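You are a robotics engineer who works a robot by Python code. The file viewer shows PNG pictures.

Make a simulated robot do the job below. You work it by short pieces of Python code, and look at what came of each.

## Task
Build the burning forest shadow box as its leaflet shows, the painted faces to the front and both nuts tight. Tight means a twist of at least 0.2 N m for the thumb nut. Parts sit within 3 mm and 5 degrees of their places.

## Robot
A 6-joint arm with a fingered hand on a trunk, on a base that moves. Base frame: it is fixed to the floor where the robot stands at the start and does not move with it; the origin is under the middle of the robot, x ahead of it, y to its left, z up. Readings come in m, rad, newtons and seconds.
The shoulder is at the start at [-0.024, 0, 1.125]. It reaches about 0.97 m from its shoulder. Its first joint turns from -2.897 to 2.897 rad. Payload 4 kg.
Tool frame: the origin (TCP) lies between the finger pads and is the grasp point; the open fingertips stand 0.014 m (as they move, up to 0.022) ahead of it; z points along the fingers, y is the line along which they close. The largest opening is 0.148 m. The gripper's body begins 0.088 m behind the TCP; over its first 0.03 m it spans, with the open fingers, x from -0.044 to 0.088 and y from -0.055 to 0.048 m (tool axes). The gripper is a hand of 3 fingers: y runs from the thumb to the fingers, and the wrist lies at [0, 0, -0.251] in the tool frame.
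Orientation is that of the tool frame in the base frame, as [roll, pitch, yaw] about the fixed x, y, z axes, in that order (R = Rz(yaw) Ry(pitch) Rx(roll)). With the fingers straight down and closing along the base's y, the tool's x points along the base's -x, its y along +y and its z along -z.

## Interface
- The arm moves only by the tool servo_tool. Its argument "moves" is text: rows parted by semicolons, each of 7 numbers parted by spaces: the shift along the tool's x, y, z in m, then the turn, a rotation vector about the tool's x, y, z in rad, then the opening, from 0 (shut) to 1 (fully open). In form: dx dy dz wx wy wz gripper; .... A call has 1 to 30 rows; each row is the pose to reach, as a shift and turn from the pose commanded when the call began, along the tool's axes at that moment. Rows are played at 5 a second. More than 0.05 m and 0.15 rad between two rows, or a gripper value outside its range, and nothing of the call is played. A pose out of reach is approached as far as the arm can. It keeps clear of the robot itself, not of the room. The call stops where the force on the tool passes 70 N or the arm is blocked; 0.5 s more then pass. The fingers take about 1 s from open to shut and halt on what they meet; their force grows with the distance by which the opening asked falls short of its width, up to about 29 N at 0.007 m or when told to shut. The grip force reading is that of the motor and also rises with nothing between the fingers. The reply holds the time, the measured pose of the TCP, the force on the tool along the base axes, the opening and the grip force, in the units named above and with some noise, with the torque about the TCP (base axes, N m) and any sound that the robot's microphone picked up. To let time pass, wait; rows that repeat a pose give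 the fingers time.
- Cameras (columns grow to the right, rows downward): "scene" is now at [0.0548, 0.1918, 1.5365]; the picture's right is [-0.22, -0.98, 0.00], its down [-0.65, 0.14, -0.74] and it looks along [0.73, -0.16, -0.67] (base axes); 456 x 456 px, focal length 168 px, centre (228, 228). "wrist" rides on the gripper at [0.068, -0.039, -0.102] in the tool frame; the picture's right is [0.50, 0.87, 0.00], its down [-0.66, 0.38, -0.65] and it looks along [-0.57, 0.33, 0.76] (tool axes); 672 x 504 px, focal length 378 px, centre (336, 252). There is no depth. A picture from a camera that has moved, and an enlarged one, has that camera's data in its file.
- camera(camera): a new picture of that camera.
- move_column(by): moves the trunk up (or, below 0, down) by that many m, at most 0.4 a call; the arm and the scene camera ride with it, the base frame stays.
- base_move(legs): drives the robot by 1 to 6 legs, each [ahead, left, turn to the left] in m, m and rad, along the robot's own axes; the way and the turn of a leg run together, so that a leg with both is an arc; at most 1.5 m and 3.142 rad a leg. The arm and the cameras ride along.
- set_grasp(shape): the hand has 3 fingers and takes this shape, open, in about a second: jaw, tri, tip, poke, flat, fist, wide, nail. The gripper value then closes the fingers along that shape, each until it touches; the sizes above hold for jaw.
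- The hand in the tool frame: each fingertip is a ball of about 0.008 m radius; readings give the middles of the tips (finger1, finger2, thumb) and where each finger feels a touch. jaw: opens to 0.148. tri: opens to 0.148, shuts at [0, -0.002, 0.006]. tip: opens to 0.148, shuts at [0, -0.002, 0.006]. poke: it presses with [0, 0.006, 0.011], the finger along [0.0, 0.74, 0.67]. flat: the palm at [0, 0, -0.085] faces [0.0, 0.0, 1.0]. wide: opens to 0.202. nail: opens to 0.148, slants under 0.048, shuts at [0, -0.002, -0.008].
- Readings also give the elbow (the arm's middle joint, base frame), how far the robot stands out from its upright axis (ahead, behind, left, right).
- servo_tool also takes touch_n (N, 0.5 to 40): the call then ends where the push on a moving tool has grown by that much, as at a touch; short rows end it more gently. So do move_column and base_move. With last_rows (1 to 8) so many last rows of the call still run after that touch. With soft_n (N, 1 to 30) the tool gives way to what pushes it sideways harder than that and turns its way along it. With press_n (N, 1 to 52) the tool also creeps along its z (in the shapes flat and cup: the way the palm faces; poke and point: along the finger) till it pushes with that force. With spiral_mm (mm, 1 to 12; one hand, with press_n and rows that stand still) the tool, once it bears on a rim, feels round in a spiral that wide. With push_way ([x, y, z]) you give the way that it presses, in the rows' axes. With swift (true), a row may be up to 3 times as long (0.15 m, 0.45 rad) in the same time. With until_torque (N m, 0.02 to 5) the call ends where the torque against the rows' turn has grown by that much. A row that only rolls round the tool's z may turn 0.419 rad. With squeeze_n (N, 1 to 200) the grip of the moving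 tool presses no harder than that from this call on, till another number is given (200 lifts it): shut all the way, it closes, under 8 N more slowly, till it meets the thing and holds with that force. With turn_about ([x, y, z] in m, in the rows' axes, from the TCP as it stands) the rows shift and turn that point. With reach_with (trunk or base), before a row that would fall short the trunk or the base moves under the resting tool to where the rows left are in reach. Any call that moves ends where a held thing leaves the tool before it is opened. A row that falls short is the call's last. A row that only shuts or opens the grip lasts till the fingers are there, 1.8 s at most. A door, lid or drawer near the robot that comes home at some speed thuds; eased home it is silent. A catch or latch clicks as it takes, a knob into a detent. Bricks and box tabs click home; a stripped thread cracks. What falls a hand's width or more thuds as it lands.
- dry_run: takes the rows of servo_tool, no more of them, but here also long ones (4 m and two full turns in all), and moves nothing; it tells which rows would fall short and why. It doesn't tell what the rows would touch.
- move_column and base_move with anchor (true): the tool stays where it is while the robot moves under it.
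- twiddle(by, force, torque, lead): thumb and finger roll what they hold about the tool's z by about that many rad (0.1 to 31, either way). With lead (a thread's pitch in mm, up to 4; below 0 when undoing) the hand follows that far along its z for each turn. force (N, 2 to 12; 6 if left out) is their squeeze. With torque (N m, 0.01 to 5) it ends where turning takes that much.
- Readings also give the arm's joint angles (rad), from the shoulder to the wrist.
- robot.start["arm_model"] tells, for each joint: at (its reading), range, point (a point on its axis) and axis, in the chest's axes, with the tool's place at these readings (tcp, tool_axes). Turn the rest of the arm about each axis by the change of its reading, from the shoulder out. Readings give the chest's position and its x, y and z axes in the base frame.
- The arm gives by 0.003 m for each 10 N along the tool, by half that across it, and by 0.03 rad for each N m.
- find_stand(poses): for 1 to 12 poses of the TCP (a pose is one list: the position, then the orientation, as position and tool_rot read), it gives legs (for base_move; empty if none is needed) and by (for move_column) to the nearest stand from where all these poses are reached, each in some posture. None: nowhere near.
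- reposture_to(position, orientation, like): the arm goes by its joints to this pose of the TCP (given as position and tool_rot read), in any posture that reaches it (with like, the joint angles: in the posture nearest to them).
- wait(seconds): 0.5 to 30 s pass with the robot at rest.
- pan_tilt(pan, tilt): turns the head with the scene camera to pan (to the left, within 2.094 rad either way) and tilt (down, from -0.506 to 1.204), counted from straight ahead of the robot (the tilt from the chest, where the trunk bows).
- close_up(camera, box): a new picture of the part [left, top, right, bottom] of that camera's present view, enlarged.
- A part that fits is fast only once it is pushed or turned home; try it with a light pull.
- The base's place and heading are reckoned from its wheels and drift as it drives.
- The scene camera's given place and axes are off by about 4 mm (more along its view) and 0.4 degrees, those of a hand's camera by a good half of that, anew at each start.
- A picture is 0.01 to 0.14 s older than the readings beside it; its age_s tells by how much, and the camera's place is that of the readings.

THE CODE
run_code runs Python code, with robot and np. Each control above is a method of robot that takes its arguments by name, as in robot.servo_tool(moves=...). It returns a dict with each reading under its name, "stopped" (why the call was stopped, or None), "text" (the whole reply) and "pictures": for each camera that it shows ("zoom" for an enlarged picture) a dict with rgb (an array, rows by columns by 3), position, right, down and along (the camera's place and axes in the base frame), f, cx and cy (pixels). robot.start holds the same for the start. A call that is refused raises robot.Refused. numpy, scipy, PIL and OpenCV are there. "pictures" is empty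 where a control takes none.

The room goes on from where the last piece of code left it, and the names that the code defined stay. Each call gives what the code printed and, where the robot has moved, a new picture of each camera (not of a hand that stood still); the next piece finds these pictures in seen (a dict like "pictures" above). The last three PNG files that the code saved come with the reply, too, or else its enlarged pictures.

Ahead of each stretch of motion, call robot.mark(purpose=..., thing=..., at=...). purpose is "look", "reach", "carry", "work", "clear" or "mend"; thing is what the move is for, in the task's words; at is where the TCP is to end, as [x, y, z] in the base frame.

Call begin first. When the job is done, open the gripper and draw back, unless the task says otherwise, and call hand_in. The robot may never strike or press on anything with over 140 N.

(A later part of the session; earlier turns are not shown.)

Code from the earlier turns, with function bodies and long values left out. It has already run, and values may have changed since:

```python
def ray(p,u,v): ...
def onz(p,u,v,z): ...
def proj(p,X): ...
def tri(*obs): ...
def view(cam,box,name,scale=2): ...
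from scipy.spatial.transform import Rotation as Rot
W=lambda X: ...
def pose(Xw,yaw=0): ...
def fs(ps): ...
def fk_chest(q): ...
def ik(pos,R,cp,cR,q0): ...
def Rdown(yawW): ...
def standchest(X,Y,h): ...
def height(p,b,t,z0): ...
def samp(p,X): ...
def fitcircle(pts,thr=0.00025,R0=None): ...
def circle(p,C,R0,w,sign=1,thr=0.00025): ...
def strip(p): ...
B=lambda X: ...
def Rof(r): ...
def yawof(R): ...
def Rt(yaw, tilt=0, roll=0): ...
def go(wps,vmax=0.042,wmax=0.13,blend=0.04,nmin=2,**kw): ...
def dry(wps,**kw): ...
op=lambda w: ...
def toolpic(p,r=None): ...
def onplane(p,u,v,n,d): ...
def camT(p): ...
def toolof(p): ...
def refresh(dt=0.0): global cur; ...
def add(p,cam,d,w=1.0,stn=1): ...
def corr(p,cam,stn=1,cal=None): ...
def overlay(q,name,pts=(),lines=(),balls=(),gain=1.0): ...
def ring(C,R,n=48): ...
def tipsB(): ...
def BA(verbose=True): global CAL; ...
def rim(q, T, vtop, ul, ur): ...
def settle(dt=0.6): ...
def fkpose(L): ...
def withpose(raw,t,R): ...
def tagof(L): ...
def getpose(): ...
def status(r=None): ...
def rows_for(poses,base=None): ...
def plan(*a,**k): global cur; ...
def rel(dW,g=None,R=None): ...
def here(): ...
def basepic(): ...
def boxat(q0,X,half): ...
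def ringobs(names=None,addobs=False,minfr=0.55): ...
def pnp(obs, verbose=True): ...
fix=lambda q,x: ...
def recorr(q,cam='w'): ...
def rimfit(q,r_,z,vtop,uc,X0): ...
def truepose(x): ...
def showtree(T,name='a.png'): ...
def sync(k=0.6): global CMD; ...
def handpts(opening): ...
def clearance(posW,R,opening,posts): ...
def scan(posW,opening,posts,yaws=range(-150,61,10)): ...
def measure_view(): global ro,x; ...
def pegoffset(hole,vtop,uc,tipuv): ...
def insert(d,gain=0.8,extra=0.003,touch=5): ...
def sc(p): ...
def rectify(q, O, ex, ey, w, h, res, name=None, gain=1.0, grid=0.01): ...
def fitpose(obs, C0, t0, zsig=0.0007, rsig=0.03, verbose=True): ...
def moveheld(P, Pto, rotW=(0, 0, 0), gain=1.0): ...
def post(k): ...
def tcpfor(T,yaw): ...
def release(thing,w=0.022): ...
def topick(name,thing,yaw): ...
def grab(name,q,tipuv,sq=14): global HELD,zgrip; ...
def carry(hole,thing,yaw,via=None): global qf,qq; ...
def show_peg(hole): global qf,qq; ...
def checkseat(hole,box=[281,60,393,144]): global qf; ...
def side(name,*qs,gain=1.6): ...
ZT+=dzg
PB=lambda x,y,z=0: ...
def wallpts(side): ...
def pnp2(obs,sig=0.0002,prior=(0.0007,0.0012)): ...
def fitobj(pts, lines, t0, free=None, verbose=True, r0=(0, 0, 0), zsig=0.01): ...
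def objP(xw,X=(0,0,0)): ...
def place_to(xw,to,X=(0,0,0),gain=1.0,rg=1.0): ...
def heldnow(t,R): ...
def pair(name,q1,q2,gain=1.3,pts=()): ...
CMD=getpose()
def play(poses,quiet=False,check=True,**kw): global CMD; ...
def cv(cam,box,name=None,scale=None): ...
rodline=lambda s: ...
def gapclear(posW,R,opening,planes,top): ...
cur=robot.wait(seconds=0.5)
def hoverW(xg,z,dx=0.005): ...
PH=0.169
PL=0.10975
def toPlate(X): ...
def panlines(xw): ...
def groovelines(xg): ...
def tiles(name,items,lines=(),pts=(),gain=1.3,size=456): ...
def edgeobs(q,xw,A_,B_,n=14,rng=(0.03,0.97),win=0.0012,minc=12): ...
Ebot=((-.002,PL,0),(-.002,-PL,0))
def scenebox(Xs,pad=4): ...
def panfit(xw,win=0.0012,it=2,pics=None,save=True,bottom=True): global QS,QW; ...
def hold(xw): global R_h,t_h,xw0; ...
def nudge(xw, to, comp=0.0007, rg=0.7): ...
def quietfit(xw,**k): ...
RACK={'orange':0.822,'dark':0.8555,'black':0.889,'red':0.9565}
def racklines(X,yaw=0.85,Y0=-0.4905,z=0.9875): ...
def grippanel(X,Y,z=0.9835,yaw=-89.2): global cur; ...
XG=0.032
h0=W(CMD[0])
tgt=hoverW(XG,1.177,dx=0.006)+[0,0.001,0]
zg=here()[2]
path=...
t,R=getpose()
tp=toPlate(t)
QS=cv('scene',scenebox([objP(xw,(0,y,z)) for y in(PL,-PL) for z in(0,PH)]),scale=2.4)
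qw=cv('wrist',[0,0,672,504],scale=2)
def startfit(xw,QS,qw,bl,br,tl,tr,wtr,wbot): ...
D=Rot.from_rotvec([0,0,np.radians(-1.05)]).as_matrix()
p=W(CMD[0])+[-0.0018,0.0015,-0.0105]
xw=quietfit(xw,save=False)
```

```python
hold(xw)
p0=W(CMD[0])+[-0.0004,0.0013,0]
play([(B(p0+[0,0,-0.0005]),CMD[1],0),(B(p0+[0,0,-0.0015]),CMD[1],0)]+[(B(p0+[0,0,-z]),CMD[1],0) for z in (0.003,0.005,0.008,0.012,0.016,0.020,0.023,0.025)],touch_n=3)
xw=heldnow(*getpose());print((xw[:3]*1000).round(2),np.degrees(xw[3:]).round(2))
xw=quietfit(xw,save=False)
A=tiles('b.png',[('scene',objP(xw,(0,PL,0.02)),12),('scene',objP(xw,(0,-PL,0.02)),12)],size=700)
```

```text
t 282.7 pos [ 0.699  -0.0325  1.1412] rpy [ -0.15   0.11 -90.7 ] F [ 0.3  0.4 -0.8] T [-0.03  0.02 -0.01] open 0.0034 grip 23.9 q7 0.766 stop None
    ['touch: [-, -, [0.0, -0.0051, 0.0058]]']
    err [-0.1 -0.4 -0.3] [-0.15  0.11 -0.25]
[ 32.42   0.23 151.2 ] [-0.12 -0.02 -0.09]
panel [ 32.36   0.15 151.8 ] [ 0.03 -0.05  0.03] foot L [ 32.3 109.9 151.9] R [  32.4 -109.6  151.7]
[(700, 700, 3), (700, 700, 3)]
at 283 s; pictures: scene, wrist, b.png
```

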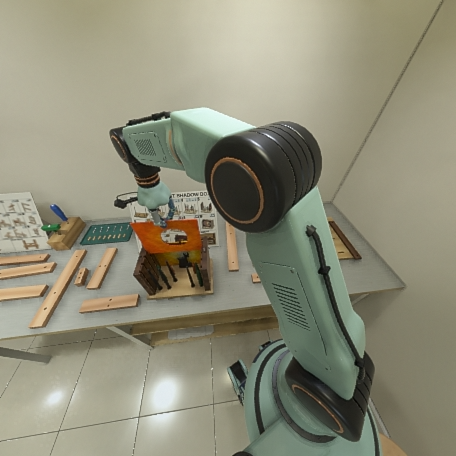

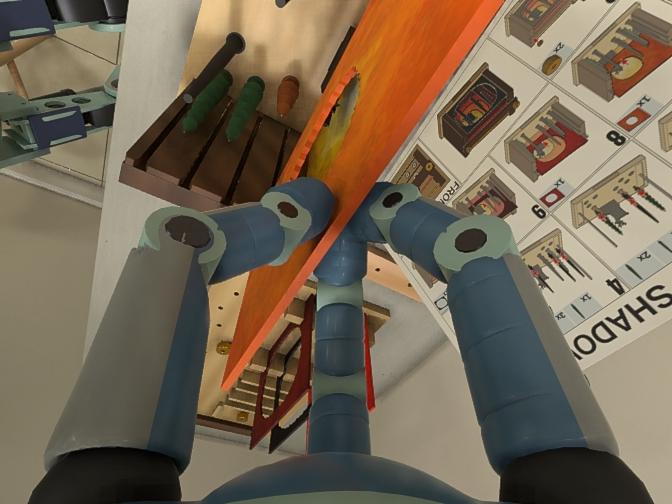

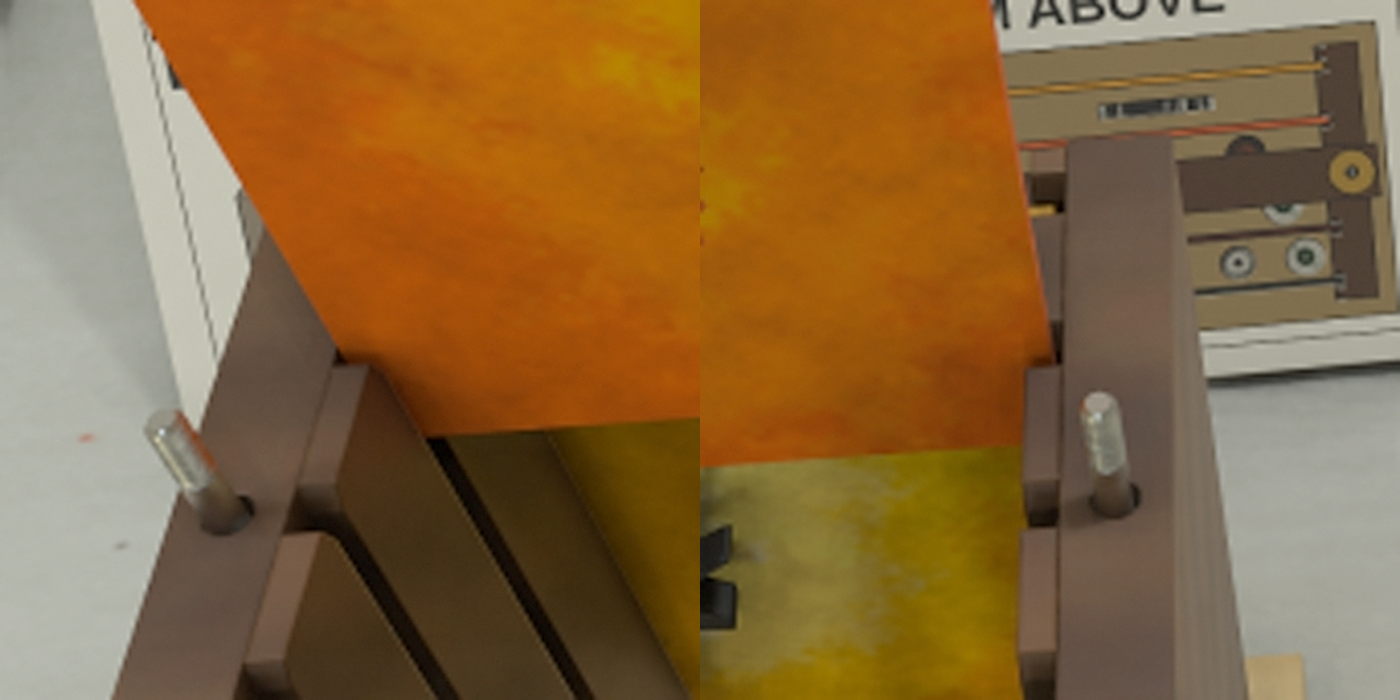

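```python
def slidedown(xw,XG):
    global cur
    hold(xw)
    p=W(CMD[0])+[XG-xw[0]-0.0003,-xw[1]-0.0005,-xw[2]]
    go([(p+[0,0,0.006],CMD[1],0),(p+[0,0,-0.005],CMD[1],0)],vmax=0.01,blend=0.001,nmin=2,touch_n=4)
    xw=heldnow(*getpose());print((xw[:3]*1000).round(2),np.degrees(xw[3:]).round(2))
    QS=cv('scene',[135,215,225,305],scale=2.4);overlay(QS,'a.png',lines=[[PB(XG+s*0.002,y,0.170) for y in(PL,-PL)] for s in(-1,1)],gain=1.2)
    return xw
xw=slidedown(xw,XG)
```

```text
t 289.7 pos [ 0.6981 -0.0329  0.9905] rpy [ -0.13   0.09 -90.6 ] F [-0.6 -0.6 -1.2] T [-0.01 -0.03 -0.03] open 0.0034 grip 24.1 q7 0.771 stop stopped in row 18: the force on the tool changed by as much as was asked; the commanded pose now lies on the row's line, as far along as the tool got
    ['touch: [-, -, [-0.0002, -0.0051, 0.0052]]', "stopped in row 18: the force on the tool changed by as much as was asked; the commanded pose now lies on the row's line, as far along as the tool got"]
    err [0. 0. 0.] [0. 0. 0.]
[31.46 -0.37  1.11] [ 0.   -0.07  0.13]
at 290 s; pictures: scene, wrist, a.png
```

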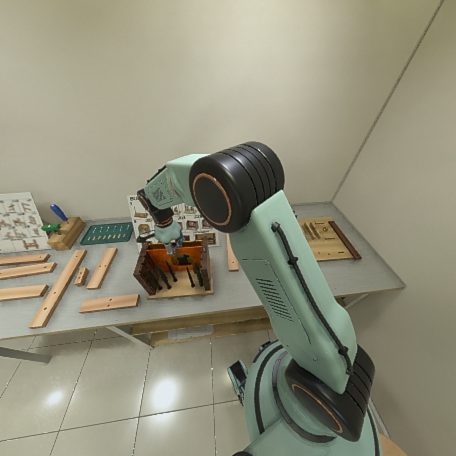

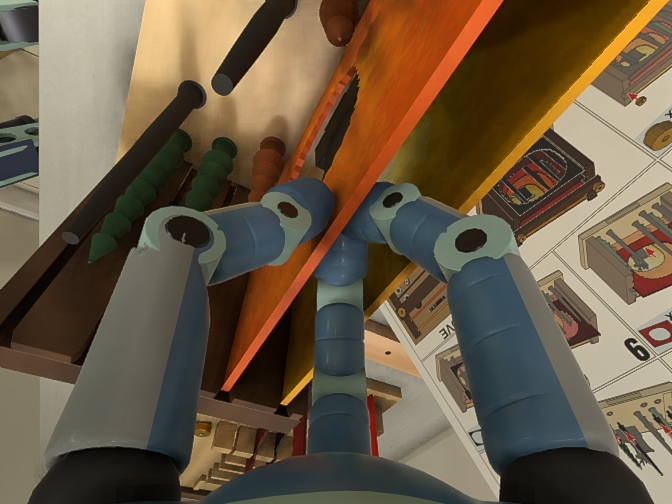

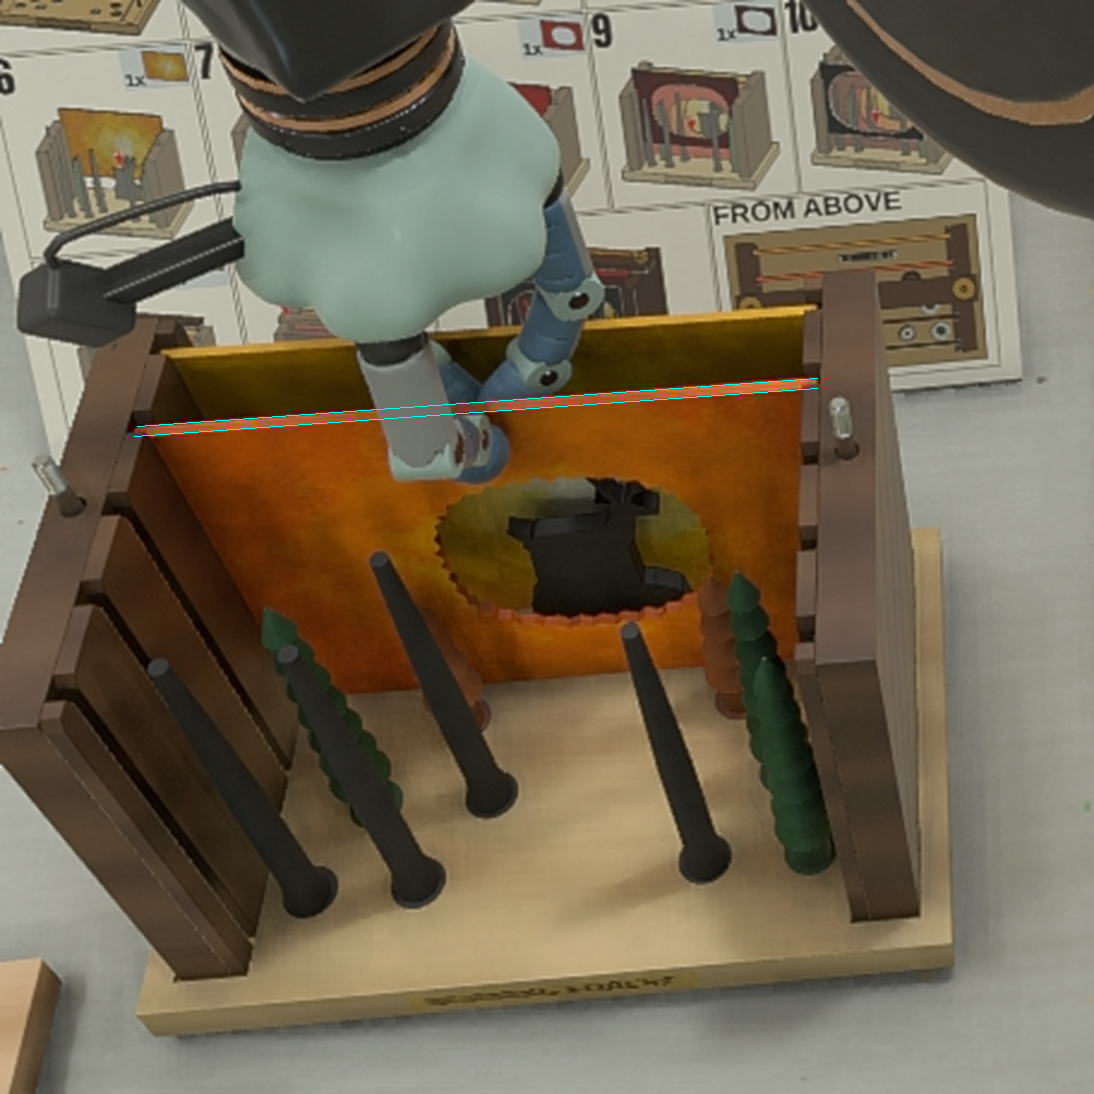

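```python
def topanel(prev,name,X,Y=-0.490,mid=(0.80,-0.29,1.07)):
    global qw
    release(prev,0.02)
    h0=W(CMD[0]);gx=X+0.0045
    robot.mark(purpose='reach',thing=name,at=list(B([gx,Y,0.984])))
    go([((h0[0],h0[1],1.06),None,op(0.02)),(mid,None,None),((gx,Y,1.05),Rt(-89.2),op(0.02)),((gx,Y,1.006),Rt(-89.2),op(0.02))],blend=[0.03,0.1,0.03])
    qw=cv('wrist',[100,0,604,378],scale=1.7);overlay(qw,'c.png',lines=racklines(X))
topanel('orange panel','red panel',RACK['red'])
```

```text
t 294.7 pos [ 0.9612 -0.4903  1.0049] rpy [ -0.15  -0.2  -89.19] F [ 0.5 -0.1  1.2] T [ 0.02 -0.01  0.  ] open 0.0203 grip 0.0 q7 -0.169 stop None
    err [ 0.2 -0.3 -1.1] [-0.15 -0.2   0.01]
at 295 s; pictures: scene, wrist, c.png
```

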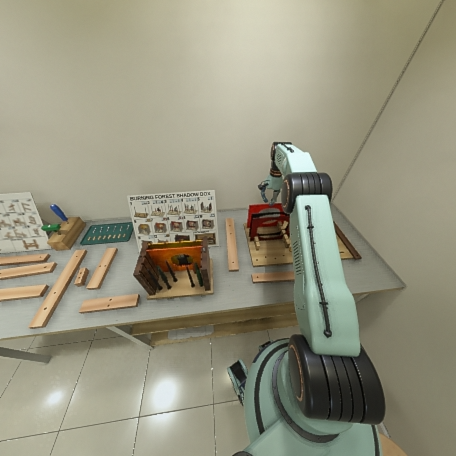

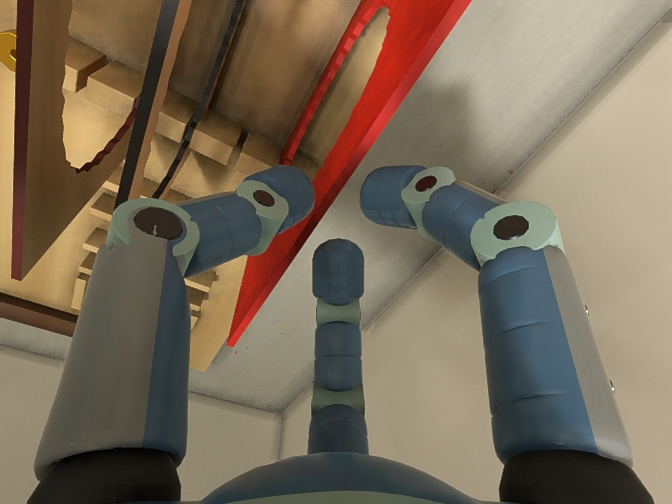

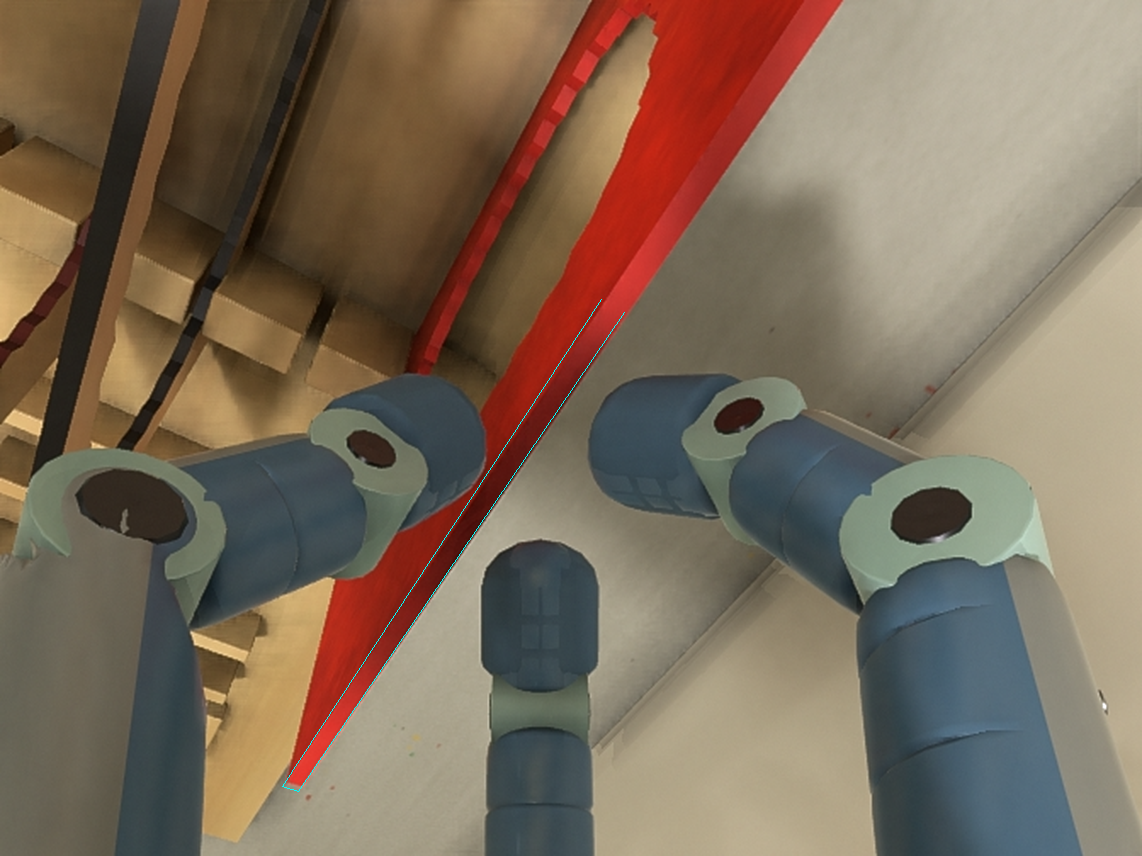

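```python
ok=grippanel(0.9608,-0.4895)
XG=0.0
h0=W(CMD[0]);tgt=hoverW(XG,1.177,dx=0.005)+[0,0.002,0];zg=here()[2]
path=[((h0[0],h0[1],1.04),Rt(-89.2),0),((0.916,h0[1],1.075),Rt(-89.2),0),((0.914,h0[1],1.185),Rt(-89.2),0),((0.77,-0.42,1.205),None,0),((0.735,-0.27,1.21),None,0),((tgt[0],tgt[1],1.21),Rt(-89.6),0),(tgt,Rt(-89.6),0)]
bl=[0.01,0.02,0.02,0.06,0.06,0.02]
dry(path,vmax=0.035,blend=bl)
```

```text
t 296.1 pos [ 0.9611 -0.489   0.985 ] rpy [ -0.11  -0.23 -89.14] F [-0.7  0.3 -0.3] T [ 0.01 -0.    0.02] open 0.0203 grip 0.1 q7 -0.169 stop None
    err [0.3 0.5 1.5] [-0.11 -0.23  0.06]
t 297.2 pos [ 0.9611 -0.489   0.985 ] rpy [ -0.11  -0.23 -89.14] F [ 0.7  0.4 -0.1] T [-0.02  0.01  0.04] open 0.0005 grip 24.0 q7 -0.169 stop None
    ['mean force: [0.1, -0.13, 0.04]', 'touch: [[0.0032, -0.0002, 0.0067], [-0.0036, 0.0016, 0.0066], [0.0003, -0.0047, 0.0064]]']
    err [0.3 0.5 1.5] [-0.11 -0.23  0.06]
grip 24.0 0.0005 [[0.0057, 0.0054, 0.0056], [-0.0072, 0.005, 0.0063], [-0.0008, -0.0113, 0.0069]]
25 rows: every row is in reach
fingertips at the last pose, as now bent (base frame): [[0.657, 0.146, 1.17], [0.66, 0.134, 1.17], [0.643, 0.136, 1.169]]
at 297 s; pictures: scene, wrist
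```

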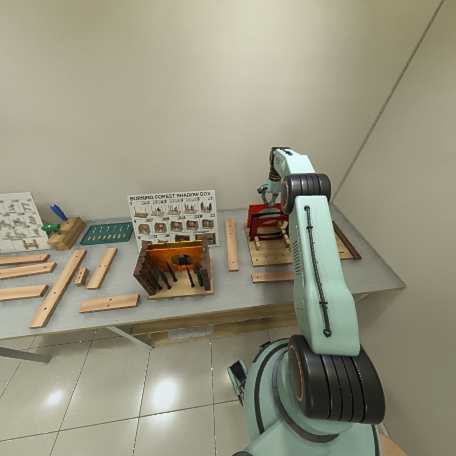

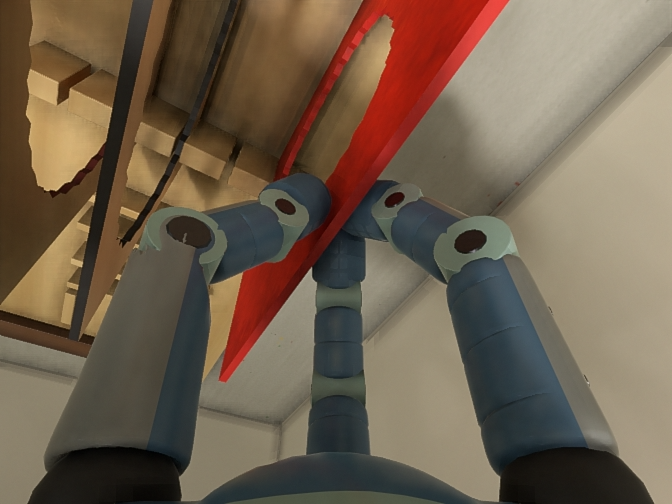

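```python
def carrypanel(path,bl,name,tgt,zg):
    global xw,QS,qw
    ps=plan(path[:-1],vmax=0.035,blend=bl[:-1])
    z1=W(ps[-1][0])[2]
    for f in (0.2,0.55,0.85,1.0): ps.append((B([tgt[0],tgt[1],z1+(tgt[2]-z1)*f]),ps[-1][1],0))
    print(len(ps),[W(p[0]).round(3) for p in ps[-8:]])
    robot.mark(purpose='carry',thing=name,at=list(B([tgt[0],tgt[1],0.990])))
    play(ps)
    t,R=getpose();tp=toPlate(t)
    xw=np.r_[tp[0]-0.004,tp[1],tp[2]-(zg-ZT)+0.001,0,0,0]
    QS=cv('scene',scenebox([objP(xw,(0,y,z)) for y in(PL,-PL) for z in(0,PH)]),scale=2.4);overlay(QS,'a.png',lines=panlines(xw)+groovelines(XG),gain=1.3)
    qw=cv('wrist',[0,0,672,504],scale=2);overlay(qw,'c.png',lines=panlines(xw)+groovelines(XG),gain=1.3)
carrypanel(path,bl,'red panel',tgt,zg)
```

```text
28 [array([ 0.687, -0.101,  1.21 ]), array([ 0.678, -0.067,  1.21 ]), array([ 0.671, -0.045,  1.21 ]), array([ 0.668, -0.034,  1.21 ]), array([ 0.668, -0.034,  1.203]), array([ 0.668, -0.034,  1.192]), array([ 0.668, -0.034,  1.182]), array([ 0.668, -0.034,  1.177])]
t 303.2 pos [ 0.6693 -0.035   1.177 ] rpy [  0.01  -0.29 -89.7 ] F [ 0.4 -0.9 -0.5] T [-0.01 -0.04  0.02] open 0.0008 grip 23.5 q7 0.792 stop None
    ['touch: [-, -, [-0.0005, -0.0043, 0.0062]]']
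    err [ 1.  -0.8 -0. ] [ 0.01 -0.29 -0.1 ]
at 303 s; pictures: scene, wrist, a.png, c.png
```

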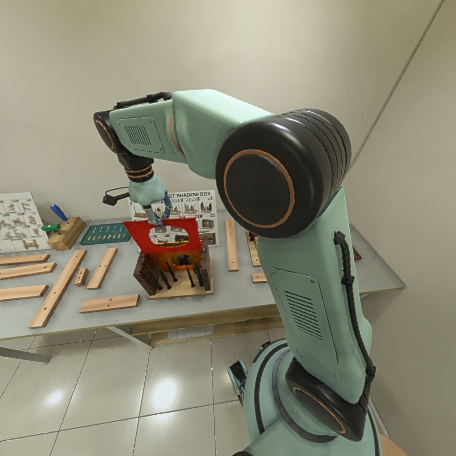

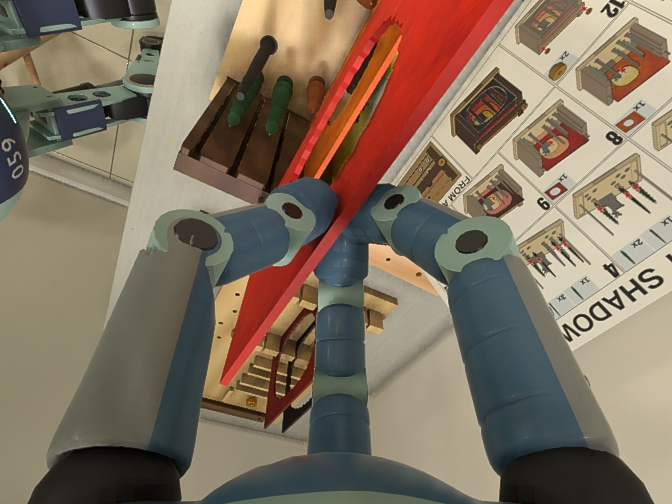

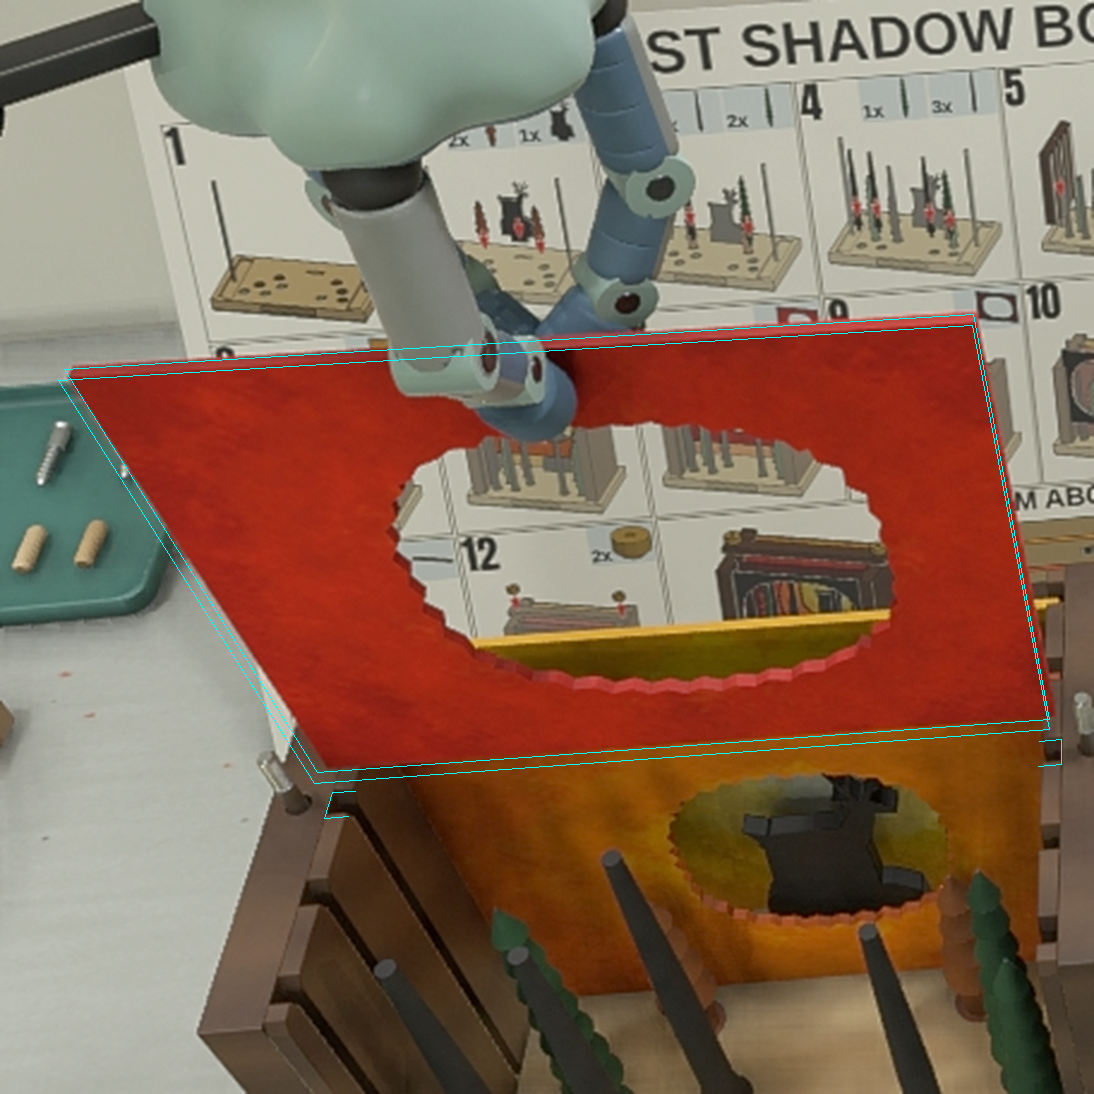

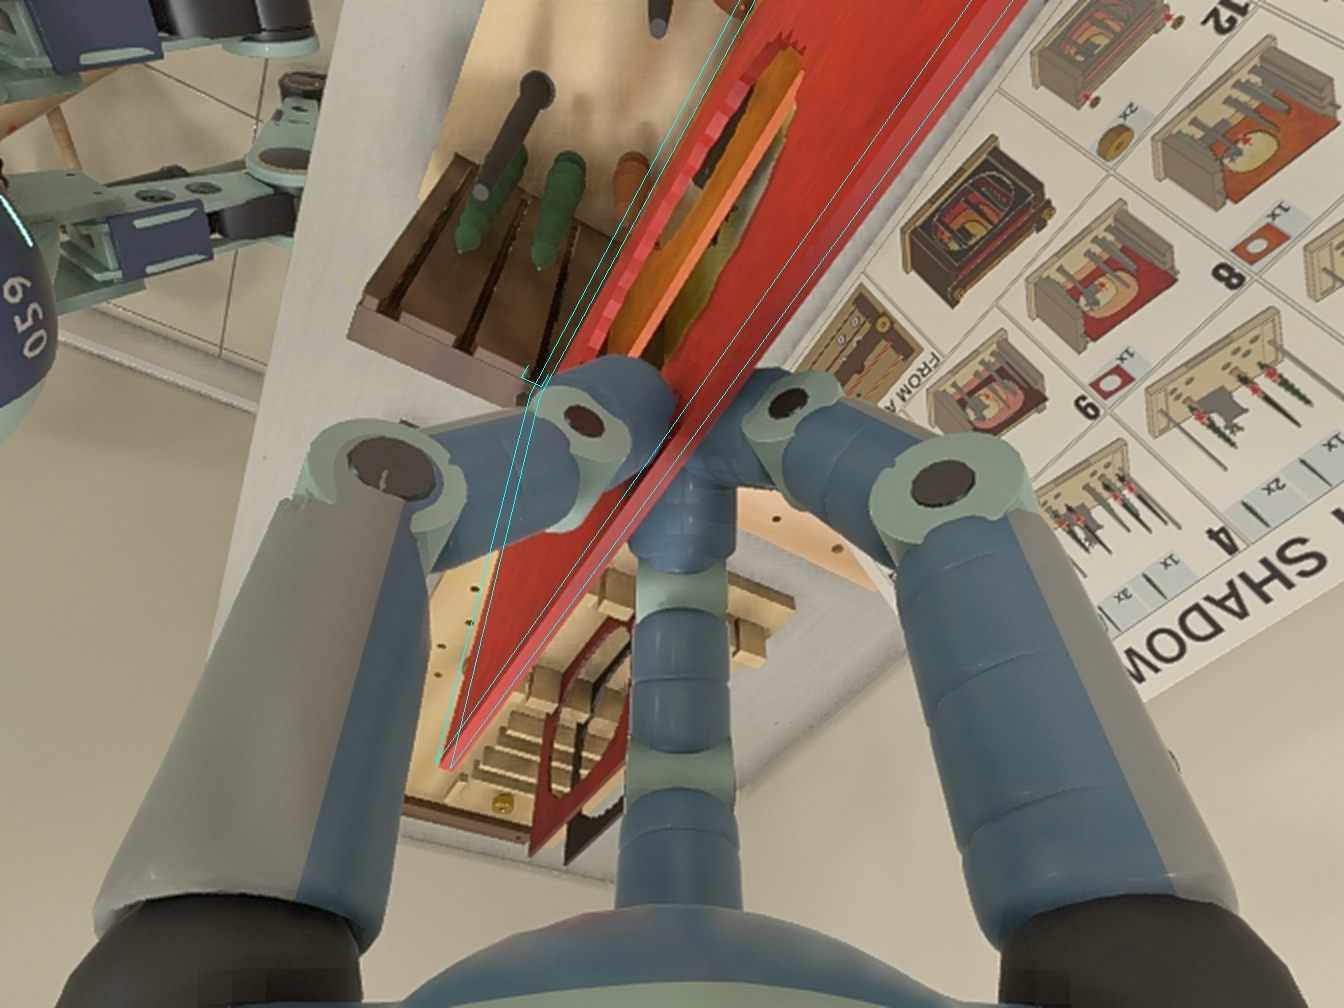

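```python
xw=startfit(xw,QS,qw,(328,770),(1054,722),(72,366),(977,313),(451,773),[(757,0),(655,195)])
xw=quietfit(xw)
```

```text
pose mm [  6.35  -0.69 185.52] deg [-0.37 -1.02 -0.48] +- [0.21 0.17 0.18] [0.08 0.1  0.1 ] 
res mm [-0.39  0.06  0.39 -0.64  0.28 -0.07 -0.18 -0.07 -0.1  -0.38 -0.27  1.41]
panel [  7.29  -0.79 185.59] [-0.22 -1.3  -0.18] foot L [  7.6 109.  185.2] R [   6.9 -110.5  186. ]
at 303 s; pictures: a.png, c.png
```

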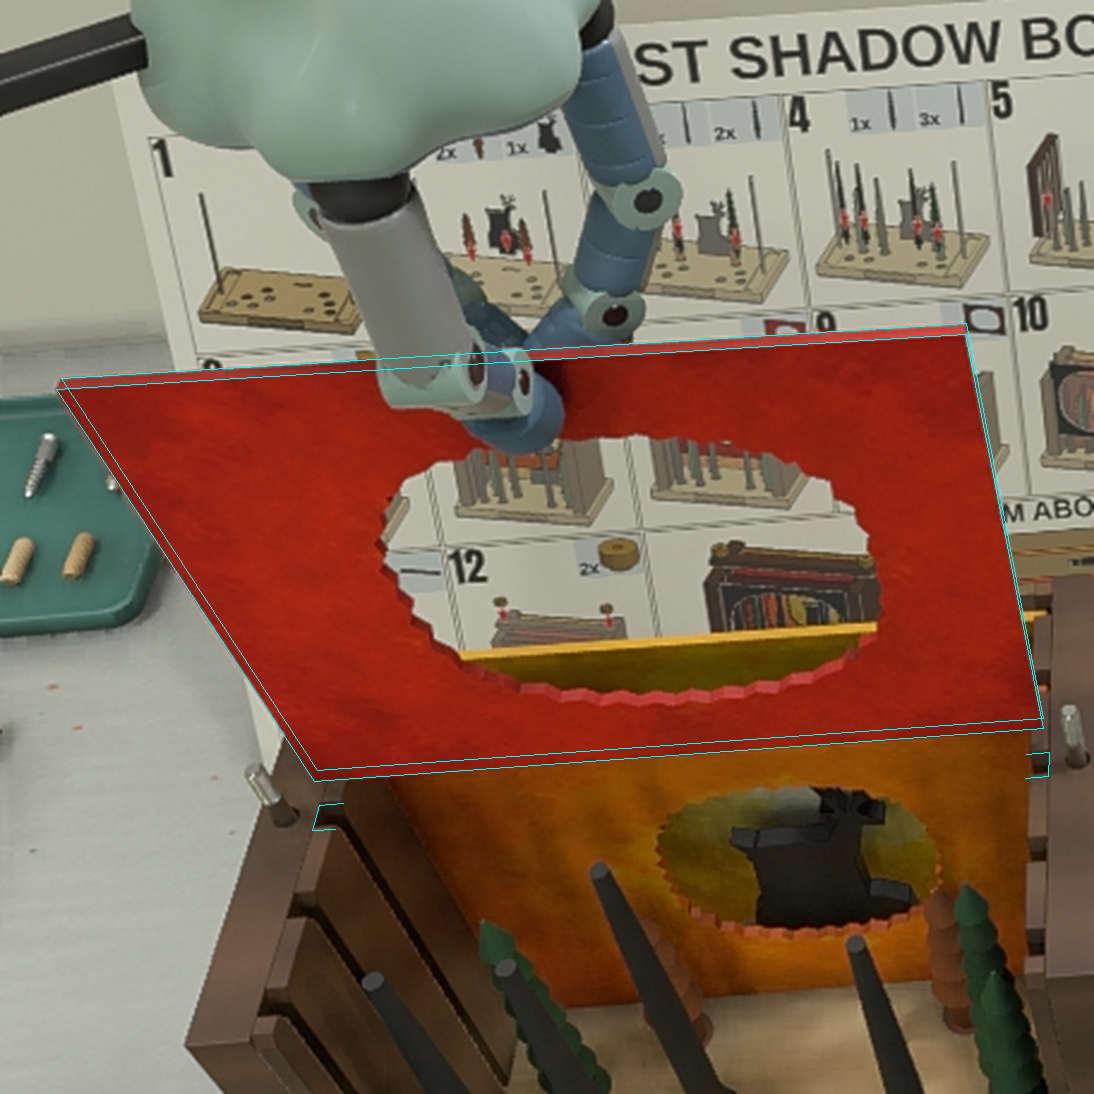

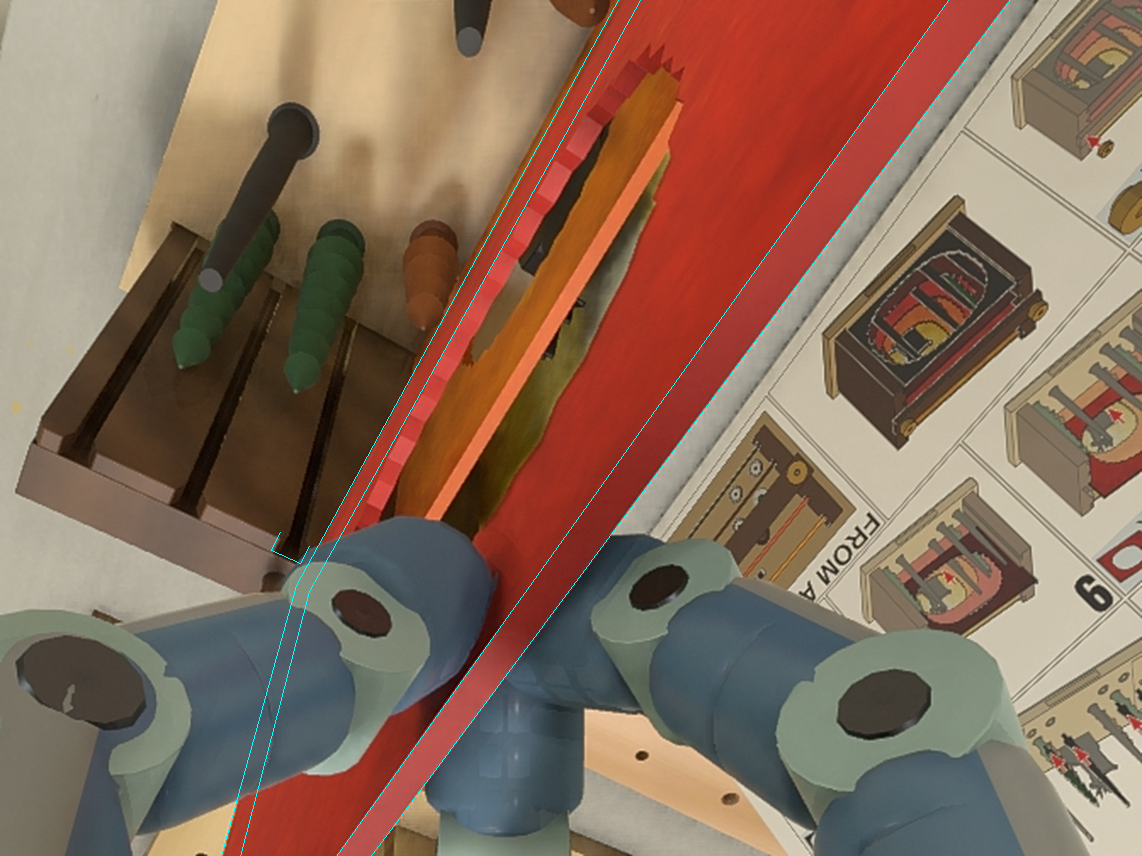

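```python
hold(xw)
def adjust(dmm,ddeg,vmax=0.006,fit=True):
    global xw,A
    hold(xw)
    D=Rot.from_rotvec(B(np.radians(ddeg))).as_matrix()
    go([(W(CMD[0])+np.array(dmm)/1000,D@CMD[1],0)],vmax=vmax,nmin=3)
    xw=heldnow(*getpose());print((xw[:3]*1000).round(2),np.degrees(xw[3:]).round(2))
    xw=quietfit(xw,save=False)
    A=tiles('b.png',[('scene',objP(xw,(0,PL,0)),12),('scene',objP(xw,(0,-PL,0)),12)],size=700,gain=1.5)
adjust([-2.2,0.2,-8.3],[0.15,1.1,0.1])
```

```text
t 304.5 pos [ 0.6659 -0.0343  1.1681] rpy [ -0.99  -0.17 -89.22] F [ 1.2 -0.7 -0.3] T [0.01 0.02 0.02] open 0.0008 grip 24.3 q7 0.78 stop None
    ['touch: [-, -, [0.0, -0.0037, 0.0054]]']
    err [-0.3 -0.3 -0.6] [ 0.11 -0.33  0.29]
[  0.96   0.23 176.77] [-0.1 -0.3  0.3]
panel [  1.1    0.01 177.61] [-0.16 -0.43  0.31] foot L [  0.5 109.8 177.3] R [   1.7 -109.7  177.9]
[(700, 700, 3), (700, 700, 3)]
at 304 s; pictures: scene, wrist, b.png
```

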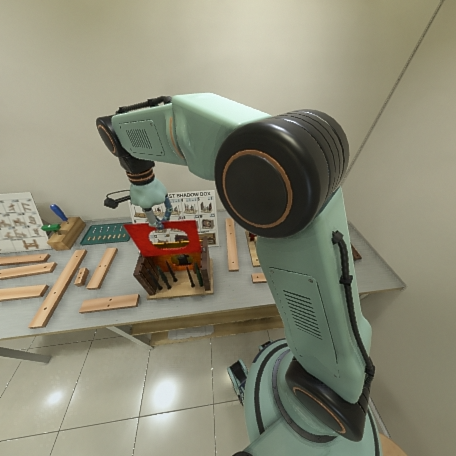

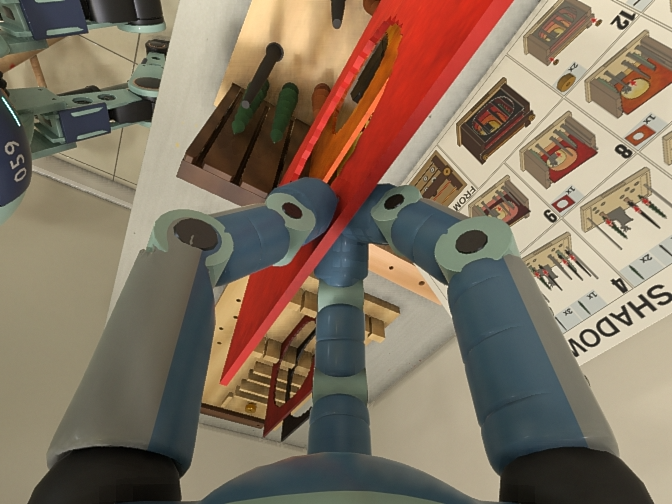

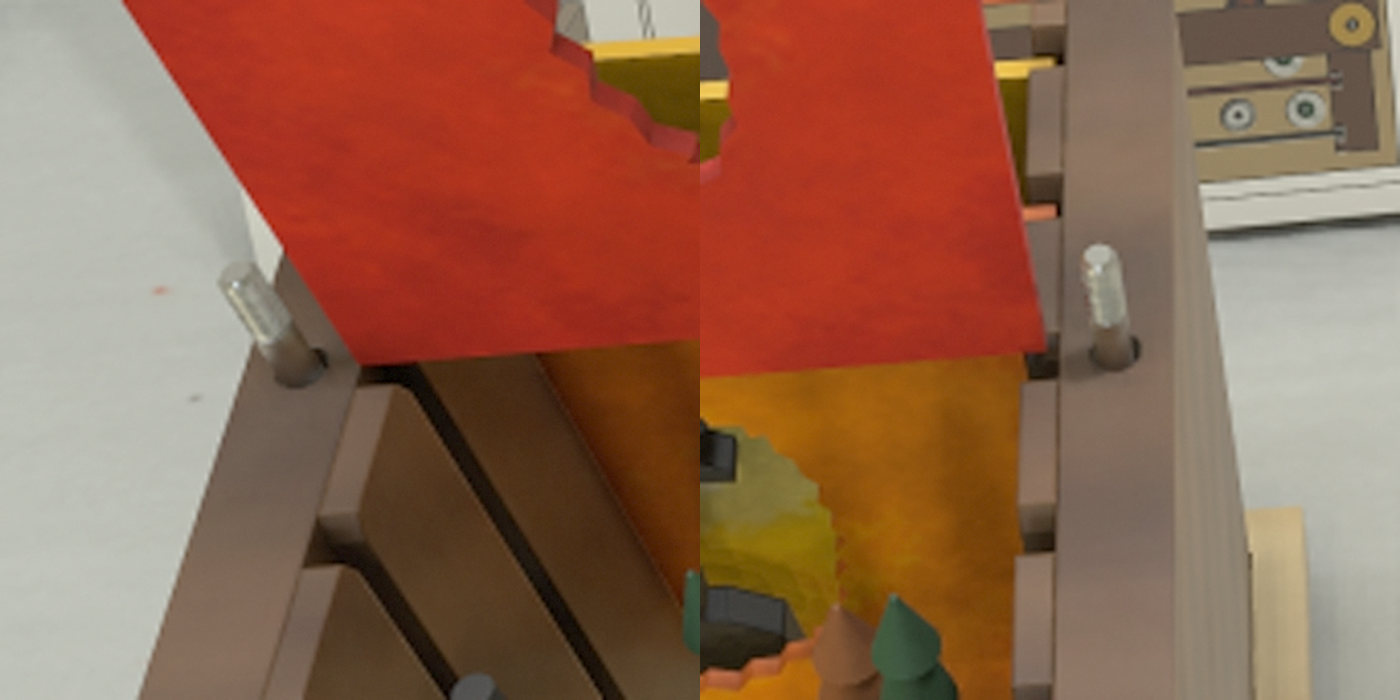

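```python
def enter(dmm,ddeg):
    global xw,A
    hold(xw);D=Rot.from_rotvec(B(np.radians(ddeg))).as_matrix();Rn=D@CMD[1]
    p0=W(CMD[0])+np.array([dmm[0],dmm[1],0])/1000
    play([(B(p0+[0,0,-z]),Rn,0) for z in (0.0006,0.0018,0.0035,0.006,0.009,0.013,0.017,0.021,0.025)],touch_n=3)
    xp=heldnow(*getpose());print((xp[:3]*1000).round(2),np.degrees(xp[3:]).round(2))
    xw=quietfit(xp,save=False)
    A=tiles('b.png',[('scene',objP(xw,(0,PL,0.02)),12),('scene',objP(xw,(0,-PL,0.02)),12)],size=700,gain=1.5)
    return (not cur['stopped']) and np.abs(np.degrees(xw[3:])).max()<0.5 and abs(xw[0]-XG)<0.0013 and abs(xw[1])<0.0013 and abs(xw[2]-xp[2])<0.002
if enter([0,0],[0.05,0.25,-0.15]): xw=slidedown(xw,XG)
```

```text
t 306.6 pos [ 0.666  -0.035   1.1436] rpy [ -1.51  -0.17 -89.68] F [ 0.   0.5 -0.3] T [ 0.01 -0.    0.04] open 0.0008 grip 24.2 q7 0.782 stop None
    ['touch: [-, -, [-0.0002, -0.0039, 0.0064]]']
    err [-0.1 -1.  -0.1] [-0.17 -0.38 -0.02]
[ -0.26  -0.64 153.13] [-0.16  0.09 -0.15]
panel [ -0.15  -0.58 152.81] [-0.16  0.12 -0.12] foot L [  0.1 109.2 152.5] R [  -0.4 -110.3  153.1]
[(700, 700, 3), (700, 700, 3)]
t 313.6 pos [ 0.6657 -0.0357  0.9918] rpy [ -1.54  -0.08 -89.81] F [-0.3 -0.   0. ] T [ 0.02 -0.01  0.01] open 0.0012 grip 23.8 q7 0.782 stop stopped in row 18: the force on the tool changed by as much as was asked; the commanded pose now lies on the row's line, as far along as the tool got
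    ['touch: [-, -, [-0.0003, -0.0039, 0.0059]]', "stopped in row 18: the force on the tool changed by as much as was asked; the commanded pose now lies on the row's line, as far along as the tool got"]
    err [0. 0. 0.] [0. 0. 0.]
[-0.58 -0.98  0.97] [-0.07  0.15 -0.26]
at 314 s; pictures: scene, wrist, b.png, a.png
```

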